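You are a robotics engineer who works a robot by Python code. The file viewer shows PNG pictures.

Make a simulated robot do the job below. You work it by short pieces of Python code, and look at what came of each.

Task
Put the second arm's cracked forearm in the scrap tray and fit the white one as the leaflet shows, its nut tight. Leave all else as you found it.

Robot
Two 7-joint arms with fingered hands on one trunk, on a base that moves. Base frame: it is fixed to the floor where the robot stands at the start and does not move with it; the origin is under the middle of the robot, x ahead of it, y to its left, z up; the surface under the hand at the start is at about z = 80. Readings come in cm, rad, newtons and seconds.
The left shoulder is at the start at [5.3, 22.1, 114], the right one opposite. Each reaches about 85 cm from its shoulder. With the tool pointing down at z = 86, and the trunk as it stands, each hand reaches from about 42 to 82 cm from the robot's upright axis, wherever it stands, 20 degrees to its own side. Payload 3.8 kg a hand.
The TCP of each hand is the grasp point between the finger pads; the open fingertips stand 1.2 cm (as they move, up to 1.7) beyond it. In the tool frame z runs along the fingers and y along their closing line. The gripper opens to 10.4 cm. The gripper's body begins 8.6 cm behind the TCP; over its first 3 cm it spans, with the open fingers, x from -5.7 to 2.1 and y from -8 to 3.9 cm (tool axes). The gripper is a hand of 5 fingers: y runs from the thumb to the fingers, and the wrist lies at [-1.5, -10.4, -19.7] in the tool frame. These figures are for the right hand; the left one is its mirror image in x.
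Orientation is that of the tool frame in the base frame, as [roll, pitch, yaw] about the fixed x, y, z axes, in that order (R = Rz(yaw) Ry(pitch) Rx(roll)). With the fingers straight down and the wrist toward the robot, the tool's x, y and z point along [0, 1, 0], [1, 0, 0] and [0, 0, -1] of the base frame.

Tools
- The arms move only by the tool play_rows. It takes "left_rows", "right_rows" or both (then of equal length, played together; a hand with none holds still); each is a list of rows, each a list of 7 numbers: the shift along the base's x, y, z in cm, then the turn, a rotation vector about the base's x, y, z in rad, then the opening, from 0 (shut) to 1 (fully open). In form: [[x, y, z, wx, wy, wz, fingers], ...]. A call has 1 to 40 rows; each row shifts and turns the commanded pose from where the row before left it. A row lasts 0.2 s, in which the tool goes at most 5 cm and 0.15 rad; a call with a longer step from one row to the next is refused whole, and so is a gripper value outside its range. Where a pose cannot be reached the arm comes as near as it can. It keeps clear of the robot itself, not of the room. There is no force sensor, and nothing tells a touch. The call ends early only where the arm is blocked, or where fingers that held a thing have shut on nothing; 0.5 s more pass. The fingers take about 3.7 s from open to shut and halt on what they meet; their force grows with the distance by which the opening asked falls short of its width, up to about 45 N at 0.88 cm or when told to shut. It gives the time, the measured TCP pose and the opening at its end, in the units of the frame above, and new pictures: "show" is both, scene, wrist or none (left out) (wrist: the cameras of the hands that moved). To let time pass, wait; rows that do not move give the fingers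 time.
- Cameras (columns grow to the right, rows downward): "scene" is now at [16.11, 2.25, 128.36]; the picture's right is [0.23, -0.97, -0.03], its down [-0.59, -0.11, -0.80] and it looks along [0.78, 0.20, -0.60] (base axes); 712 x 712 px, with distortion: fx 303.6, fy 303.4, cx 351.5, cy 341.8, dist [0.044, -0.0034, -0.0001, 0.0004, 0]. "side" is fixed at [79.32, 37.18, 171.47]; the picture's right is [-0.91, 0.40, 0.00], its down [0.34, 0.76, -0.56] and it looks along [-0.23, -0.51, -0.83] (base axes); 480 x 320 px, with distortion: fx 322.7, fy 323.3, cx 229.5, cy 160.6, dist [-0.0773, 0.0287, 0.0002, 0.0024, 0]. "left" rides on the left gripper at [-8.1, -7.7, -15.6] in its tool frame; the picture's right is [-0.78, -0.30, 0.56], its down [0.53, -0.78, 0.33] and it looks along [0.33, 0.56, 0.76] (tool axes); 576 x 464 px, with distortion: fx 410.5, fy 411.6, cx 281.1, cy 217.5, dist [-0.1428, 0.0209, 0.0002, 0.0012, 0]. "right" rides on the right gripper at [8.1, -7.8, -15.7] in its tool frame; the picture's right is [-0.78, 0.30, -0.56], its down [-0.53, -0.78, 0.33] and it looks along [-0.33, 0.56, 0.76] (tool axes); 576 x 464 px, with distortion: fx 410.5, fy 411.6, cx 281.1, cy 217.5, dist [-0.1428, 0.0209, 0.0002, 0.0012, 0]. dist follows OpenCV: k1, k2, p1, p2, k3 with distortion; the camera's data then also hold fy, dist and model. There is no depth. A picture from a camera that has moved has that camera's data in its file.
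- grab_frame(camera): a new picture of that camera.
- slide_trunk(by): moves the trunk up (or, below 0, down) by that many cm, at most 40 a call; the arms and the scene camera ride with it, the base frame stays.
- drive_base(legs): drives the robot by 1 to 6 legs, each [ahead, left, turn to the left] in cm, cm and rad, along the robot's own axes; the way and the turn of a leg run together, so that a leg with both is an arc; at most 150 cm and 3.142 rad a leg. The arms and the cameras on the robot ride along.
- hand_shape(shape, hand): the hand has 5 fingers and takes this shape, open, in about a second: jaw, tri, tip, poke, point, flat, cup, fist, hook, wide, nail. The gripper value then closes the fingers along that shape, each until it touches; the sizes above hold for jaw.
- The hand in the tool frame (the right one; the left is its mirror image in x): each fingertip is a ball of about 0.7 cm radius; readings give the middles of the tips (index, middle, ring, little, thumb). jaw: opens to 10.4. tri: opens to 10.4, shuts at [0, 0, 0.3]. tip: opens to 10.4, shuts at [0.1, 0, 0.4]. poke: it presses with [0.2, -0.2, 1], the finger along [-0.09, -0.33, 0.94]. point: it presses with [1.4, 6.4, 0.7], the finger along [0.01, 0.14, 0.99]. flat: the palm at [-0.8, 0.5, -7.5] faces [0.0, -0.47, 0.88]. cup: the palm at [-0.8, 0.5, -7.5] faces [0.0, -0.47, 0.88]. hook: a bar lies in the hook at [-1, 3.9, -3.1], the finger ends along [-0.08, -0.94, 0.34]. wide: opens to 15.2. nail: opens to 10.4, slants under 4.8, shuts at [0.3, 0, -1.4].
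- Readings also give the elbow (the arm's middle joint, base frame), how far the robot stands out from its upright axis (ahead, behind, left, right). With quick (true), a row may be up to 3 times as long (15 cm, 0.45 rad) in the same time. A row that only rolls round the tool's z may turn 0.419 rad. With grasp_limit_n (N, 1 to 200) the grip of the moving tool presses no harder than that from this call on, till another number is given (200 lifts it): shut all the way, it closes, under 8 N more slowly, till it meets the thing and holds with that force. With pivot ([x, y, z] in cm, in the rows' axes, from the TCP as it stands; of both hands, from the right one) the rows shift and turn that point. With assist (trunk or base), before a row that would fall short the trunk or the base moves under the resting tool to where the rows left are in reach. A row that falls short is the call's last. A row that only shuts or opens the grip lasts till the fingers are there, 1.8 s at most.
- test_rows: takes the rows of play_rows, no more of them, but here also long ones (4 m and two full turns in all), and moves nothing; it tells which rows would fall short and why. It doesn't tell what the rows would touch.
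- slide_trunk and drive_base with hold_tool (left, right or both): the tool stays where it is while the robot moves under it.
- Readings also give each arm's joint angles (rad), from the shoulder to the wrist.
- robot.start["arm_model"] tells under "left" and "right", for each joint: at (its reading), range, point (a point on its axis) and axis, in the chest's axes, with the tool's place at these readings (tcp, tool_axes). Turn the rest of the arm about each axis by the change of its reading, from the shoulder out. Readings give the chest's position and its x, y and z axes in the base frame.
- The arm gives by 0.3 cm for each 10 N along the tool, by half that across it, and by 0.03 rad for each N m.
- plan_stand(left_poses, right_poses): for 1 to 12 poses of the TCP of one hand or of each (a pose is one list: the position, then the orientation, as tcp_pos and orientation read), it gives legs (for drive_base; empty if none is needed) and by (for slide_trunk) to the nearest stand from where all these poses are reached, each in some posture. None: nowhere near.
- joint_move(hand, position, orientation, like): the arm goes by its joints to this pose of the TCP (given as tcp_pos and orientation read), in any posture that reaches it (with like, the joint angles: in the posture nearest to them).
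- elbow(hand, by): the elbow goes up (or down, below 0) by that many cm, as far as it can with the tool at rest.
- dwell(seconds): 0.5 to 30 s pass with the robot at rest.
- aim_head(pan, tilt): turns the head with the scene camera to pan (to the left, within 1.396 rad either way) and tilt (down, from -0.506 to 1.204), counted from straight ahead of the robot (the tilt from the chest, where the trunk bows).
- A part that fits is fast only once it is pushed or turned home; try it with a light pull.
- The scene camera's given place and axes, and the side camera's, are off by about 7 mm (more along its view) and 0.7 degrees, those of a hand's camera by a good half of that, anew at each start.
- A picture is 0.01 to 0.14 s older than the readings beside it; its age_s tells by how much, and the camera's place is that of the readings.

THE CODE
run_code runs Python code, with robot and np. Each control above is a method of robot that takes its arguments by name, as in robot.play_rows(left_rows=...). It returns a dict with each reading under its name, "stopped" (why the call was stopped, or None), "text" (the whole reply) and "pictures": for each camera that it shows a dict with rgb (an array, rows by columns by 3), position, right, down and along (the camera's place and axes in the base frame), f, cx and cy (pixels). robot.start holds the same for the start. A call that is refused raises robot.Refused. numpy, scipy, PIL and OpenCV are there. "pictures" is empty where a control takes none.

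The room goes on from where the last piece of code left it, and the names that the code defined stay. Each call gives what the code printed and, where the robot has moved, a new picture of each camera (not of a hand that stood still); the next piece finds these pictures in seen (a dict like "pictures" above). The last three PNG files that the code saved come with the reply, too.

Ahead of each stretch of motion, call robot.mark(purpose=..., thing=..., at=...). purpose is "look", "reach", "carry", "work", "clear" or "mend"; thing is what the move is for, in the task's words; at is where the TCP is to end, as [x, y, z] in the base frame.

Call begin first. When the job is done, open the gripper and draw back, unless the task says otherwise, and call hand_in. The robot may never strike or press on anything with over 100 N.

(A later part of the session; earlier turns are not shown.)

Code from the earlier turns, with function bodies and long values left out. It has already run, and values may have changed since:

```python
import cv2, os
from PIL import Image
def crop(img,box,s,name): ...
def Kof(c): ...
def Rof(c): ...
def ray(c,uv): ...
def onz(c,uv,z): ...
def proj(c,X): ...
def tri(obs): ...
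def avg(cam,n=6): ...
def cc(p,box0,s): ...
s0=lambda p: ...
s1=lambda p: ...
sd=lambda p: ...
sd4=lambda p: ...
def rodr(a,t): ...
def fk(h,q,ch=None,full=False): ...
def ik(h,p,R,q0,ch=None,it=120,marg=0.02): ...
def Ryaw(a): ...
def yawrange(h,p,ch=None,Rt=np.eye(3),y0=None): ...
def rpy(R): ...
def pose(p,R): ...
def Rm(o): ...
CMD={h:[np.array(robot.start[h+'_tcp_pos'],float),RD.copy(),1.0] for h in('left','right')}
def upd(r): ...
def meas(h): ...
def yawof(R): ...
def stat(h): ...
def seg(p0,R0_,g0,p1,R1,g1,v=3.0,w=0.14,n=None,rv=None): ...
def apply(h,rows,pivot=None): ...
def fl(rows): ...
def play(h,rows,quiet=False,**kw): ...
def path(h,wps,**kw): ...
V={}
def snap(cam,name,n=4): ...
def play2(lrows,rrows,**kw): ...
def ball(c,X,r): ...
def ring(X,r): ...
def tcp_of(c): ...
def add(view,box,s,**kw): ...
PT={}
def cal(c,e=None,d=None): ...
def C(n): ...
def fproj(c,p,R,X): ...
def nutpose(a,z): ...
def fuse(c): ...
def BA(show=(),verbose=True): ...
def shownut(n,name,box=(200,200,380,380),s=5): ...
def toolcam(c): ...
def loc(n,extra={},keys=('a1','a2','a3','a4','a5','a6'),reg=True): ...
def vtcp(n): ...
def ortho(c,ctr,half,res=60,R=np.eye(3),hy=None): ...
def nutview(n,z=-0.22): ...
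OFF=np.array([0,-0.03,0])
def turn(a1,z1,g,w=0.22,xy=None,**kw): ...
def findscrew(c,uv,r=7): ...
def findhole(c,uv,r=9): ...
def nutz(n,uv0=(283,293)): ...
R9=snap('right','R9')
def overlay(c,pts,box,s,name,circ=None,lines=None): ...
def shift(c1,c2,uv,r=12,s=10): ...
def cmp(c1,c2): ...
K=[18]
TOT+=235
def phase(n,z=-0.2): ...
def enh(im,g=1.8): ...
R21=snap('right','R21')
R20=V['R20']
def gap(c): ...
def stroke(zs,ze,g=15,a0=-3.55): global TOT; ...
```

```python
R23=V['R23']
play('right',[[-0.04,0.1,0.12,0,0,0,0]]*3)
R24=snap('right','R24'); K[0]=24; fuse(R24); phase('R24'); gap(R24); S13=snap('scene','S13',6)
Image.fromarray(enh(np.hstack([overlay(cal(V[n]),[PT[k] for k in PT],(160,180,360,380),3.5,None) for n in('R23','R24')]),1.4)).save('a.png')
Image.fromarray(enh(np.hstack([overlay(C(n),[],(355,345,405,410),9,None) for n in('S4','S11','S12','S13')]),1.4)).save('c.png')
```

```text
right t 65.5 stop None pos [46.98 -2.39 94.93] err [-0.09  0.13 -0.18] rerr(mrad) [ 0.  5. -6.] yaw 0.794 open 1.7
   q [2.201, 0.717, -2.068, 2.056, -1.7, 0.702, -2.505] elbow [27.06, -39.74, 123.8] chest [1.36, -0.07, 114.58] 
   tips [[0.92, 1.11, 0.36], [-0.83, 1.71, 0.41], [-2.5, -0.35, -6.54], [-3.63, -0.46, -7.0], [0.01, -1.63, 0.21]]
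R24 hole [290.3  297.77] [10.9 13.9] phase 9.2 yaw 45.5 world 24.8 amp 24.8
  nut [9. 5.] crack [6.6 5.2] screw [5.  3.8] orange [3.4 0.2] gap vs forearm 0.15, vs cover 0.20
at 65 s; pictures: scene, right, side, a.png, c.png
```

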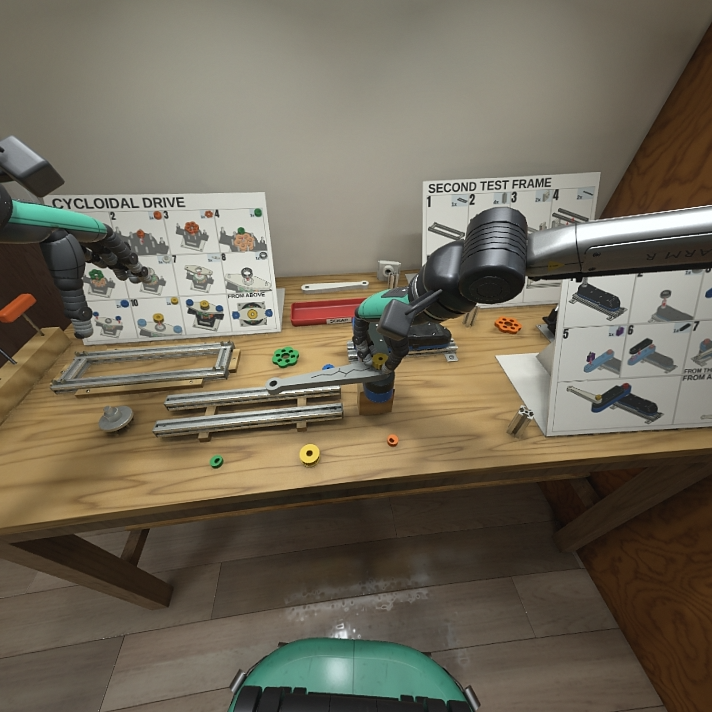

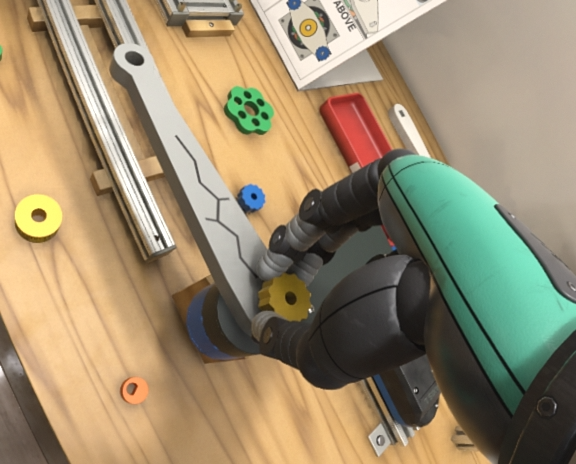

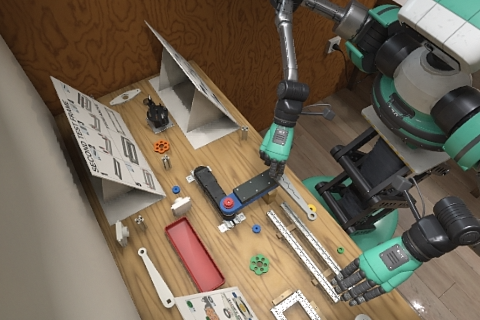

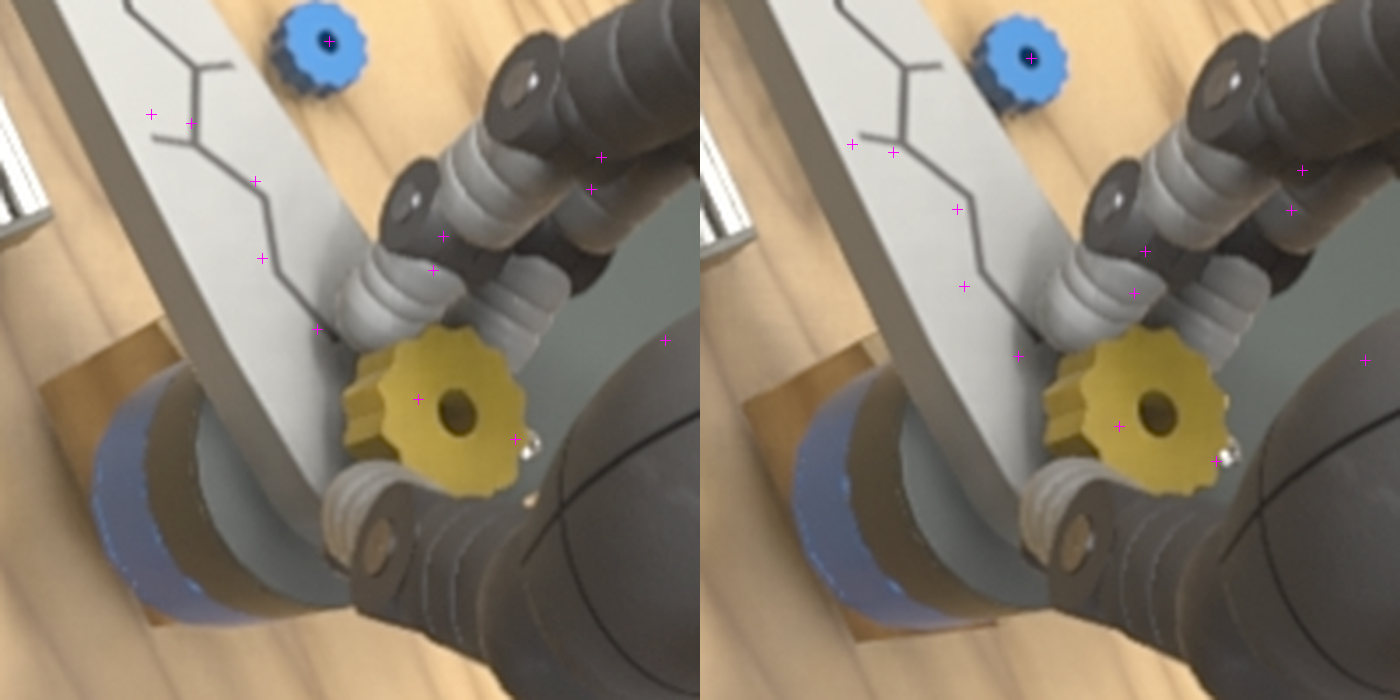

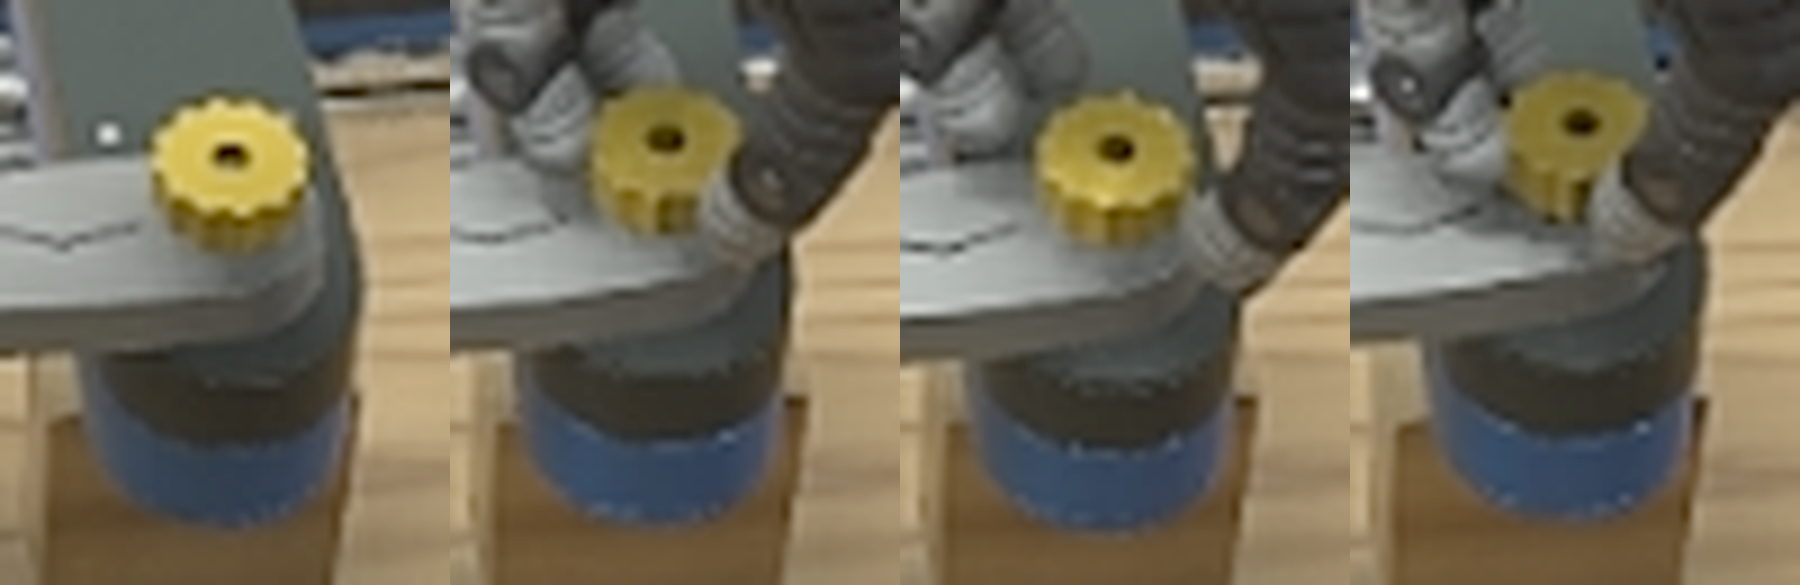

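```python
def holepix(c,uv=(283,294)):
    im=c['rgb'].astype(np.float32); y=((im[...,0]-im[...,2])/(im[...,0]+im[...,2]+10)>0.4)&(im[...,1]>0.68*im[...,0])
    u0,v0=int(uv[0])-16,int(uv[1])-16
    g=cv2.GaussianBlur(im[...,0],(0,0),3)-cv2.GaussianBlur(im[...,0],(0,0),6)
    yy=cv2.blur(y.astype(np.float32),(31,31))
    sc=(g+60*(yy<0.7))[v0:v0+33,u0:u0+33]; j=np.unravel_index(np.argmin(sc),sc.shape); q=np.array([u0+j[1],v0+j[0]],float)
    for _ in range(2): q,a=findhole(c,q)
    return q,a
for n in('R9','R14','R19','R22','R24'): print(holepix(V[n]))
def centre(a,ztop):
    p,R=tcp_of(V[a]); h,sz=holepix(V[a]); zt=p[2]-ztop
    X=onz(toolcam(V[a]),h,zt); d=R@(np.r_[X[:2],0]-OFF); print('  nut in tool',X,'corr',d,sz)
    if not(10<sz[0]<12.5) or np.linalg.norm(d)>0.6: raise Exception('check')
    return d[:2] if np.linalg.norm(d)>0.1 else np.zeros(2)
def stroke(zs,ze,g=15,a0=-3.55,xy0=(0.05,-0.15)):
    global TOT
    if CMD['right'][2]<0.3: play('right',[[0]*6+[0.33]],quiet=True)
    turn(a0,zs,0.33,w=0.4,xy=xy0,quiet=True)
    K[0]+=1; a='R%d'%K[0]; snap('right',a,2); fuse(V[a]); print(a,'open at',tcp_of(V[a])[0]); phase(a)
    d=centre(a,94.35+0.1*TOT/360)
    play('right',([[d[0],d[1],0,0,0,0,0.3]] if d.any() else [])+[[0]*6+[0.0]],quiet=True,grasp_limit_n=g)
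    turn(0.8,ze,0,w=0.28,xy=[0.03,-0.12]); TOT+=np.degrees(0.8-a0)
    K[0]+=1; b='R%d'%K[0]; snap('right',b); fuse(V[b]); phase(b); print('turns %.2f'%(TOT/360)); gp=gap(V[b])
    Image.fromarray(enh(np.hstack([overlay(cal(V[n]),[PT[k] for k in PT],(160,180,360,380),3.5,None) for n in(a,b)]),1.4)).save('a.png')
    return gp
stroke(94.5,94.9)
```

```text
(array([281.13, 297.46]), array([11.1, 13.9]))
(array([284.12, 294.59]), array([11.1, 14. ]))
(array([279.97, 293.6 ]), array([11.2, 14.2]))
(array([288.33, 294.46]), array([10.8, 14.2]))
(array([290.26, 297.8 ]), array([10.9, 13.8]))
R25 open at [47.11 -2.8  94.37]
R25 hole [285.51 297.73] [11.1 14.4] phase 17.7 yaw 156.4 world 24.1 amp 29.0
  nut in tool [-0.17 -0.22 -0.29] corr [ 0.24  0.08 -0.  ] [11.  14.4]
right t 75.1 stop None pos [47.17 -2.64 94.73] err [-0.05  0.15 -0.17] rerr(mrad) [-3. -2.  4.] yaw 0.804 open 1.91
   q [2.199, 0.721, -2.077, 2.051, -1.702, 0.689, -2.527] elbow [26.93, -39.54, 123.56] chest [1.31, -0.03, 114.64] 
   tips [[0.88, 1.53, 0.36], [-0.85, 1.51, 0.28], [-2.55, -0.56, -6.57], [-3.75, -0.57, -7.1], [-0.02, -1.65, 0.2]]
R26 hole [281.71 291.35] [10.9 14. ] phase 17.1 yaw 46.1 world 3.3 amp 24.8
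turns 3.84
  nut [ 0.6 -1.2] crack [-1.4 -1. ] screw [-1.4 -0.8] orange [-2.2 -2. ] gap vs forearm 0.13, vs cover 0.14
at 75 s; pictures: scene, side, a.png
```

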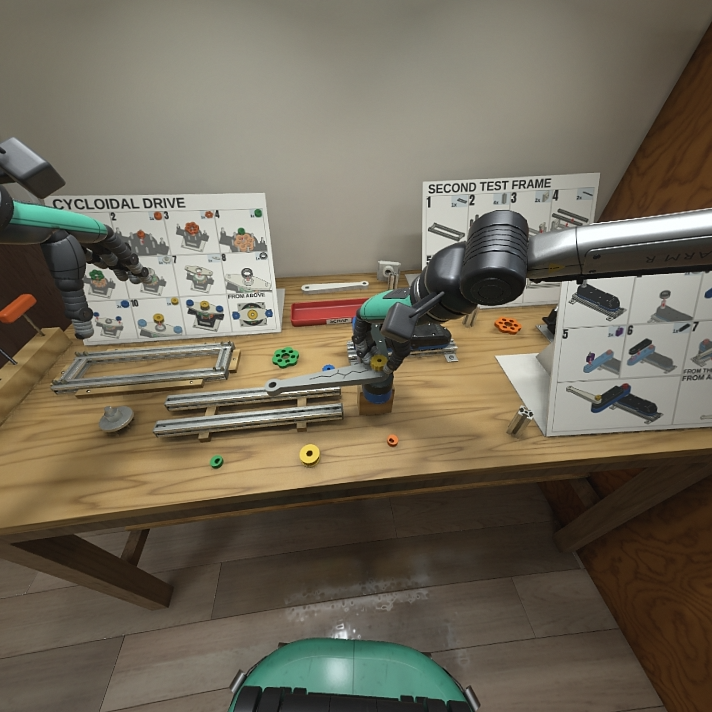

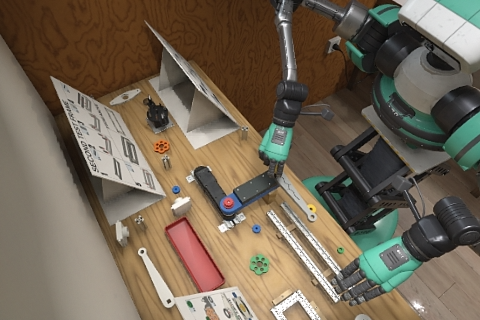

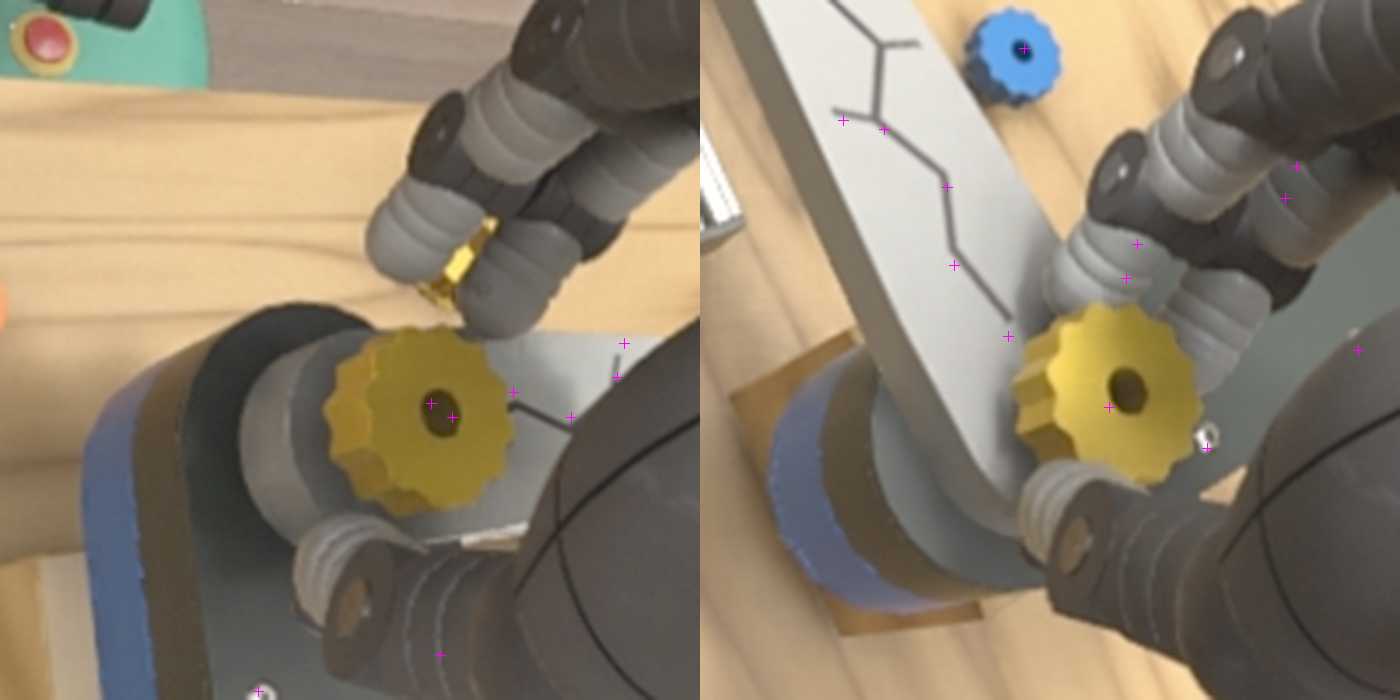

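```python
play('right',[[0]*6+[0.33]],quiet=True)
S14=snap('scene','S14',6); snap('right','R26o'); print('released:'); gap(V['R26o'])
for n in('S8','S12','S14'):
    print(n,[(nm,shift(V['S4'],V[n],uv,r,6)[0]) for nm,uv,r in(('hole',(380,362),3),('k4',(344,374),6),('tip',(273,380),7),('orange',(393,440),7),('blue',(328,366),4))])
stroke(94.6,95.0,xy0=(0.1,-0.05))
```

```text
released:
  nut [-2.2  0.6] crack [-3.2  1.6] screw [-2.8  0.6] orange [-1.4 -1.6] gap vs forearm 0.10, vs cover 0.04
S8 [('hole', array([-2.2,  0.4])), ('k4', array([-2.2,  1.4])), ('tip', array([-1.8,  3. ])), ('orange', array([-0.4,  0.4])), ('blue', array([-0.2,  1. ]))]
S12 [('hole', array([-1.6, -0.8])), ('k4', array([-2. ,  1.6])), ('tip', array([-0.8,  4.2])), ('orange', array([-0.4,  0.2])), ('blue', array([-0.2,  1. ]))]
S14 [('hole', array([-1.2, -1. ])), ('k4', array([-1.6,  2. ])), ('tip', array([-0.2,  5. ])), ('orange', array([-0.4,  0.6])), ('blue', array([0. , 1.4]))]
R27 open at [47.17 -2.57 94.39]
R27 hole [284.96 293.66] [11.  14.2] phase 26.3 yaw 156.4 world 2.6 amp 27.4
  nut in tool [-0.05 -0.08 -0.34] corr [ 0.06  0.02 -0.  ] [11.  14.2]
right t 84.7 stop None pos [47.22 -2.5  94.94] err [-0.    0.29 -0.06] rerr(mrad) [-2. -1. -1.] yaw 0.799 open 1.77
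   q [2.194, 0.726, -2.058, 2.049, -1.696, 0.707, -2.525] elbow [27.1, -39.82, 123.26] chest [1.29, -0.0, 114.59] 
   tips [[0.79, 1.45, 0.32], [-1.05, 1.51, 0.32], [-2.52, -0.53, -6.56], [-3.69, -0.58, -7.01], [-0.12, -1.73, 0.25]]
R28 hole [284.48 292.57] [10.7 14.5] phase 23.2 yaw 45.9 world 9.1 amp 31.0
turns 4.54
  nut [3.2 0. ] crack [-5.8  4. ] screw [-4.2  6. ] orange [-3.  -1.4] gap vs forearm 0.70, vs cover 0.68
at 85 s; pictures: scene, right, side, a.png
```

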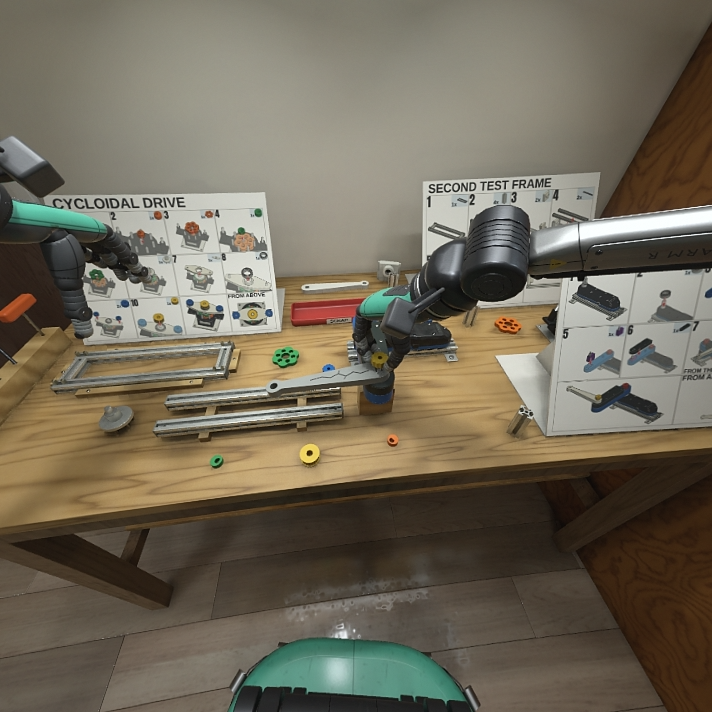

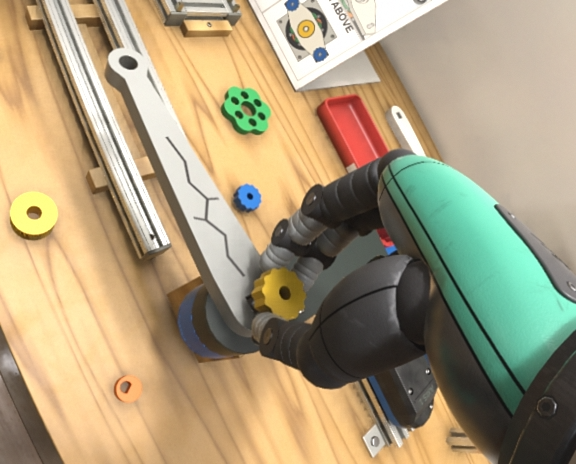

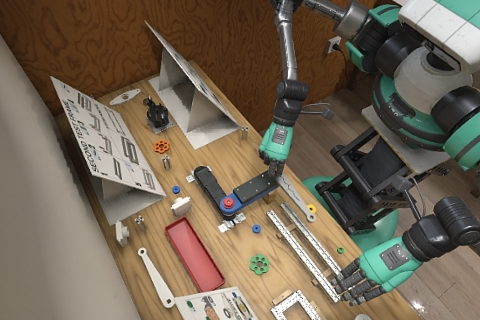

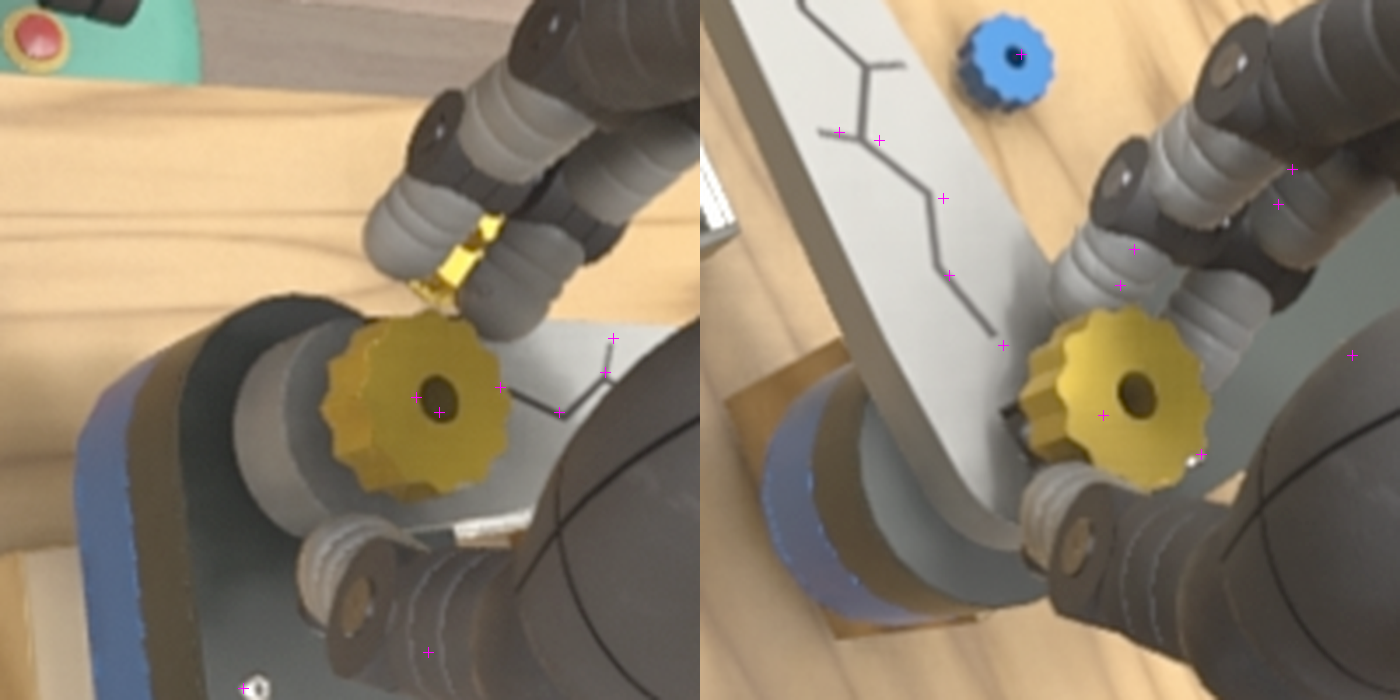

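```python
robot.mark(purpose="carry",thing="yellow nut of the forearm",at=[47.2,-2.7,98.0])
play('right',[[0,0,0.3,0,0,0,0]]*2)
R29=snap('right','R29'); fuse(R29); print(holepix(R29)); print(shift(V['R28'],R29,(200,335),14),shift(V['R28'],R29,(225,250),12))
s_=shift(V['R28'],R29,(225,250),12)[0]
if s_[0]<-3:
    play('right',[[0,0,0.6,0,0,0,0]]*4)
R30=snap('right','R30',8); fuse(R30); S15=snap('scene','S15',8); print(holepix(R30))
Image.fromarray(enh(np.hstack([overlay(cal(V[n]),[],(180,250,320,380),6,None) for n in('R29','R30')]),1.4)).save('a.png')
Image.fromarray(enh(overlay(C('S15'),[],(250,320,420,410),8,None),1.3)).save('b.png')
```

```text
right t 85.7 stop None pos [47.29 -2.82 95.55] err [ 0.07 -0.03 -0.05] rerr(mrad) [-3. -2. -1.] yaw 0.799 open 1.77
   q [2.22, 0.723, -2.07, 2.049, -1.67, 0.702, -2.538] elbow [26.6, -39.62, 124.09] chest [1.28, -0.0, 114.65] 
   tips [[0.79, 1.45, 0.32], [-1.05, 1.51, 0.32], [-2.52, -0.53, -6.56], [-3.69, -0.58, -7.01], [-0.12, -1.73, 0.25]]
(array([284.36, 292.52]), array([10.6, 14.5]))
(array([-5.8,  0.2]), 0.98) (array([-6.6,  1.8]), 1.0)
right t 86.9 stop None pos [47.2  -2.77 97.81] err [-0.02  0.02 -0.19] rerr(mrad) [-3. -2. -1.] yaw 0.799 open 1.77
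   q [2.246, 0.733, -2.033, 2.044, -1.602, 0.744, -2.576] elbow [26.04, -39.76, 124.86] chest [1.28, -0.0, 114.64] 
   tips [[0.79, 1.45, 0.32], [-1.05, 1.51, 0.32], [-2.52, -0.53, -6.56], [-3.69, -0.58, -7.01], [-0.12, -1.73, 0.25]]
(array([284.37, 292.57]), array([10.8, 14.3]))
at 87 s; pictures: scene, right, side, a.png, b.png
```

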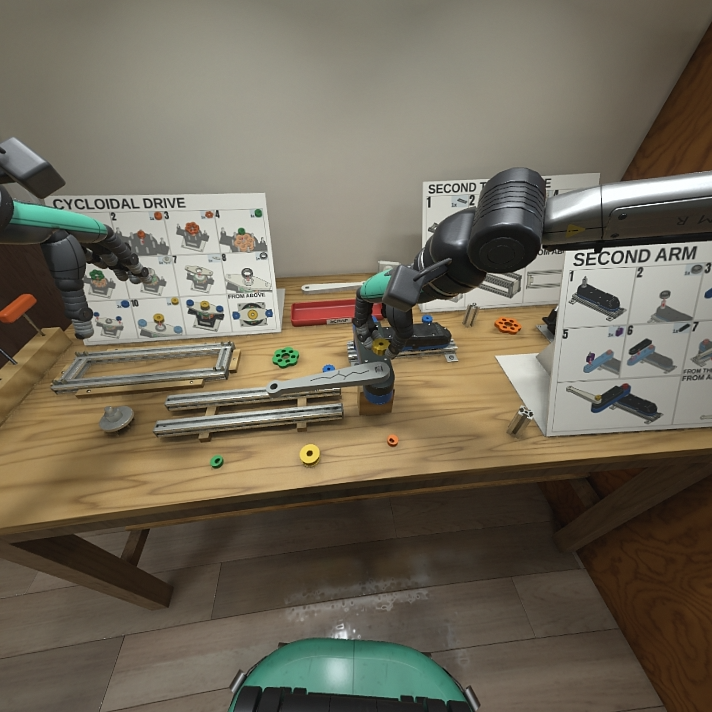

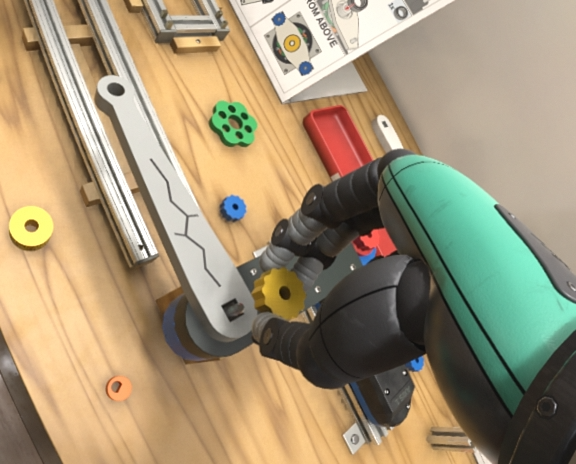

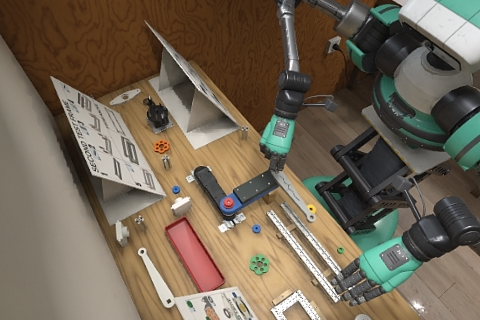

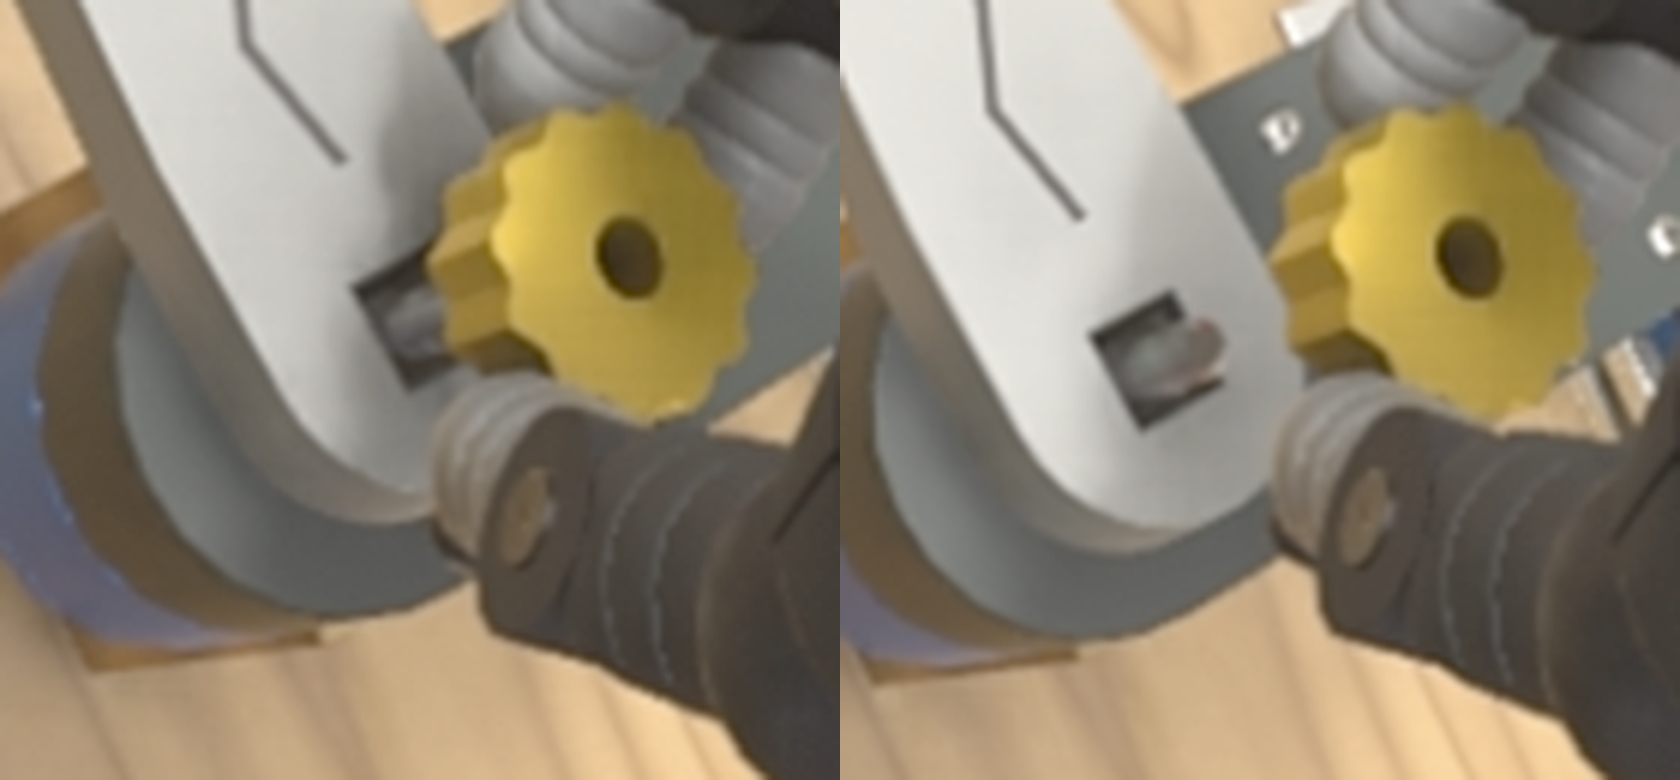

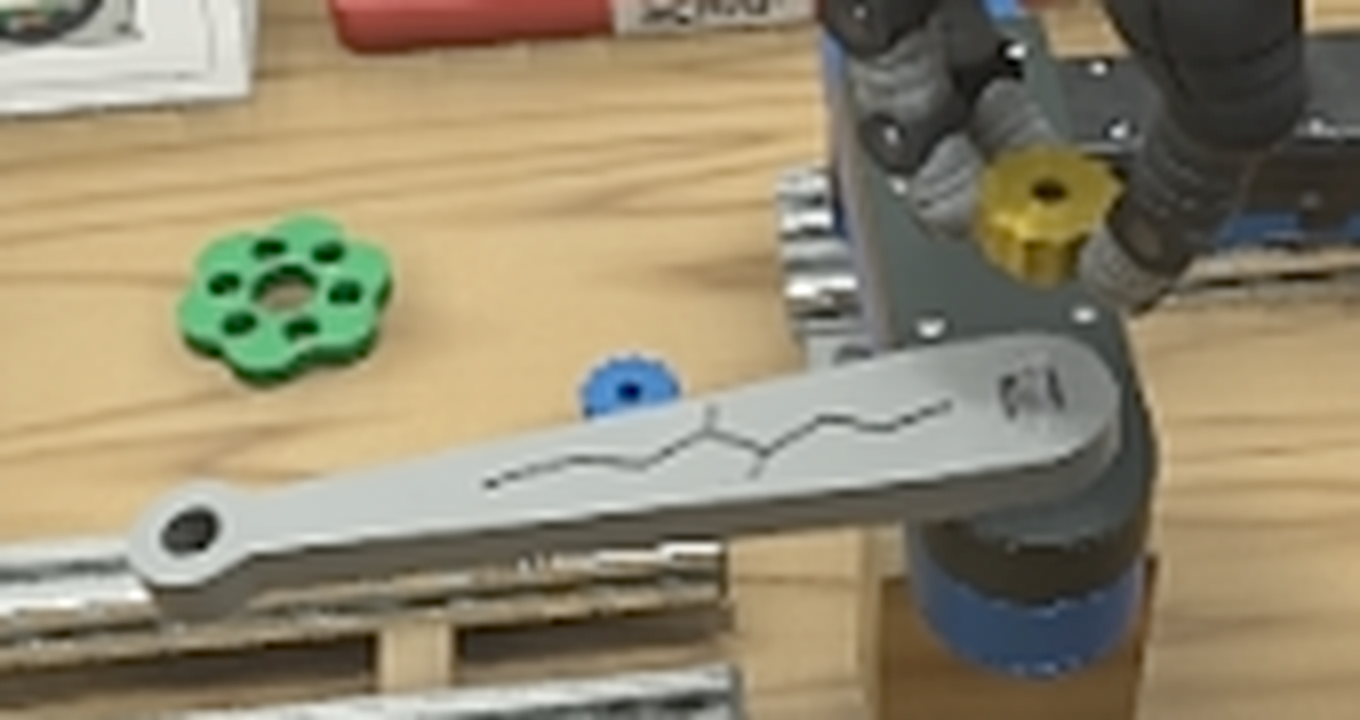

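```python
SD2=snap('side','SD2',6)
robot.mark(purpose="reach",thing="cracked forearm",at=[46.0,3.7,92.4])
upd(robot.hand_shape(shape='tri',hand='left'))
lr=path('left',[([46.5,14,101],Ryaw(0.17),0.7)],v=3.2); rr=path('right',[([47.5,-18,101],None,None)],n=6)
print(robot.test_rows(left_rows=fl(lr),right_rows=fl(rr))['text'])
play2(lr,rr)
L2=snap('left','L2',6); R31=snap('right','R31',6); S16=snap('scene','S16',6)
for n in('L2','R31'): fuse(V[n])
overlay(C('L2'),[PT[k] for k in PT],(276,0,576,464),3,'a.png')
overlay(C('R31'),[PT[k] for k in PT],(0,0,400,300),3.5,'b.png')
overlay(C('R30'),[PT[k] for k in PT],(0,60,400,410),3.5,'c.png')
```

```text
right hand would fall short: row 6 (row 6: joint 7 at its end (1 is at the shoulder); short by 1.6 cm and 0.017 rad; another posture of the arm reaches the last pose; with assist the robot looks for a place from which the rows are in reach)
left fingertips at the last pose, as now bent (base frame): [[52.3, 14.1, 100.7], [52.1, 15.8, 100.6], [45.3, 16.3, 106.2], [44.9, 17.3, 106.5], [40.6, 12.9, 100.8]]
right fingertips at the last pose, as now bent (base frame): [[47.9, -16.2, 100.5], [49.2, -17.4, 100.5], [48.9, -19.9, 107.5], [49.7, -20.8, 107.9], [46.4, -19.1, 100.6]]
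!! time: 90.1
left_tcp_pos: [46.72, 13.95, 100.72]
left_orientation: [-3.141, -0.006, 1.743]
left_opening: 7.36
left_shape: tri
left_fingertips: [[-0.85, 4.32, 0.33], [0.94, 4.45, 0.45], [2.5, -0.75, -5.51], [3.67, -0.8, -6.2], [0.01, -4.44, 0.31]]
left_joint angles: [1.265, 0.801, -0.892, 2.236, 0.841, -1.885, 1.222]
left_elbow: [25.71, 41.6, 106.04]
right_tcp_pos: [47.29, -16.29, 100.84]
right_orientation: [-3.139, -0.004, 2.353]
right_opening: 1.78
right_shape: tri
right_fingertips: [[0.79, 1.45, 0.32], [-1.05, 1.51, 0.32], [-2.52, -0.53, -6.56], [-3.69, -0.58, -7.01], [-0.02, -1.62, 0.28]]
right_joint angles: [1.737, 1.196, -1.391, 2.087, -1.545, 1.098, -3.011]
right_elbow: [18.39, -48.15, 114.86]
right hand out of reach, approached as far as the arm can: row 6 (row 6: joint 7 at its end (1 is at the shoulder); short by 1.6 cm and 0.017 rad)
left joints allow a turn about the tool's z of: [4.014, -2.094]
right joints allow a turn about the tool's z of: [6.109, 0.0]
trunk travel left (down, up): [-21.9, 23.8]
robot x, y, heading: [-0.07, -0.23, 0.002]
stands out: [53.7, 31.6, 48.6, 55.2]
chest position: [1.31, -0.05, 114.62]
chest axes: [[0.989, 0.0, -0.1481], [0.0, 1.0, 0.0004], [0.1481, -0.0004, 0.989]]
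head pan, tilt: [0.051, 0.6]
left t 90.1 stop None pos [ 46.72  13.95 100.72] err [ 0.22 -0.05 -0.28] rerr(mrad) [6. 2. 2.] yaw 0.172 open 7.36
   q [1.265, 0.801, -0.892, 2.236, 0.841, -1.885, 1.222] elbow [25.71, 41.6, 106.04] chest [1.31, -0.05, 114.62] 
   tips [[-0.85, 4.32, 0.33], [0.94, 4.45, 0.45], [2.5, -0.75, -5.51], [3.67, -0.8, -6.2], [0.01, -4.44, 0.31]]
right t 90.1 stop None pos [ 47.29 -16.29 100.84] err [-0.21  1.71 -0.16] rerr(mrad) [  1.   5. -18.] yaw 0.782 open 1.78
   q [1.737, 1.196, -1.391, 2.087, -1.545, 1.098, -3.011] elbow [18.39, -48.15, 114.86] chest [1.31, -0.05, 114.62] 
   tips [[0.79, 1.45, 0.32], [-1.05, 1.51, 0.32], [-2.52, -0.53, -6.56], [-3.69, -0.58, -7.01], [-0.02, -1.62, 0.28]]
at 90 s; pictures: scene, right, left, side, a.png, b.png, c.png
```

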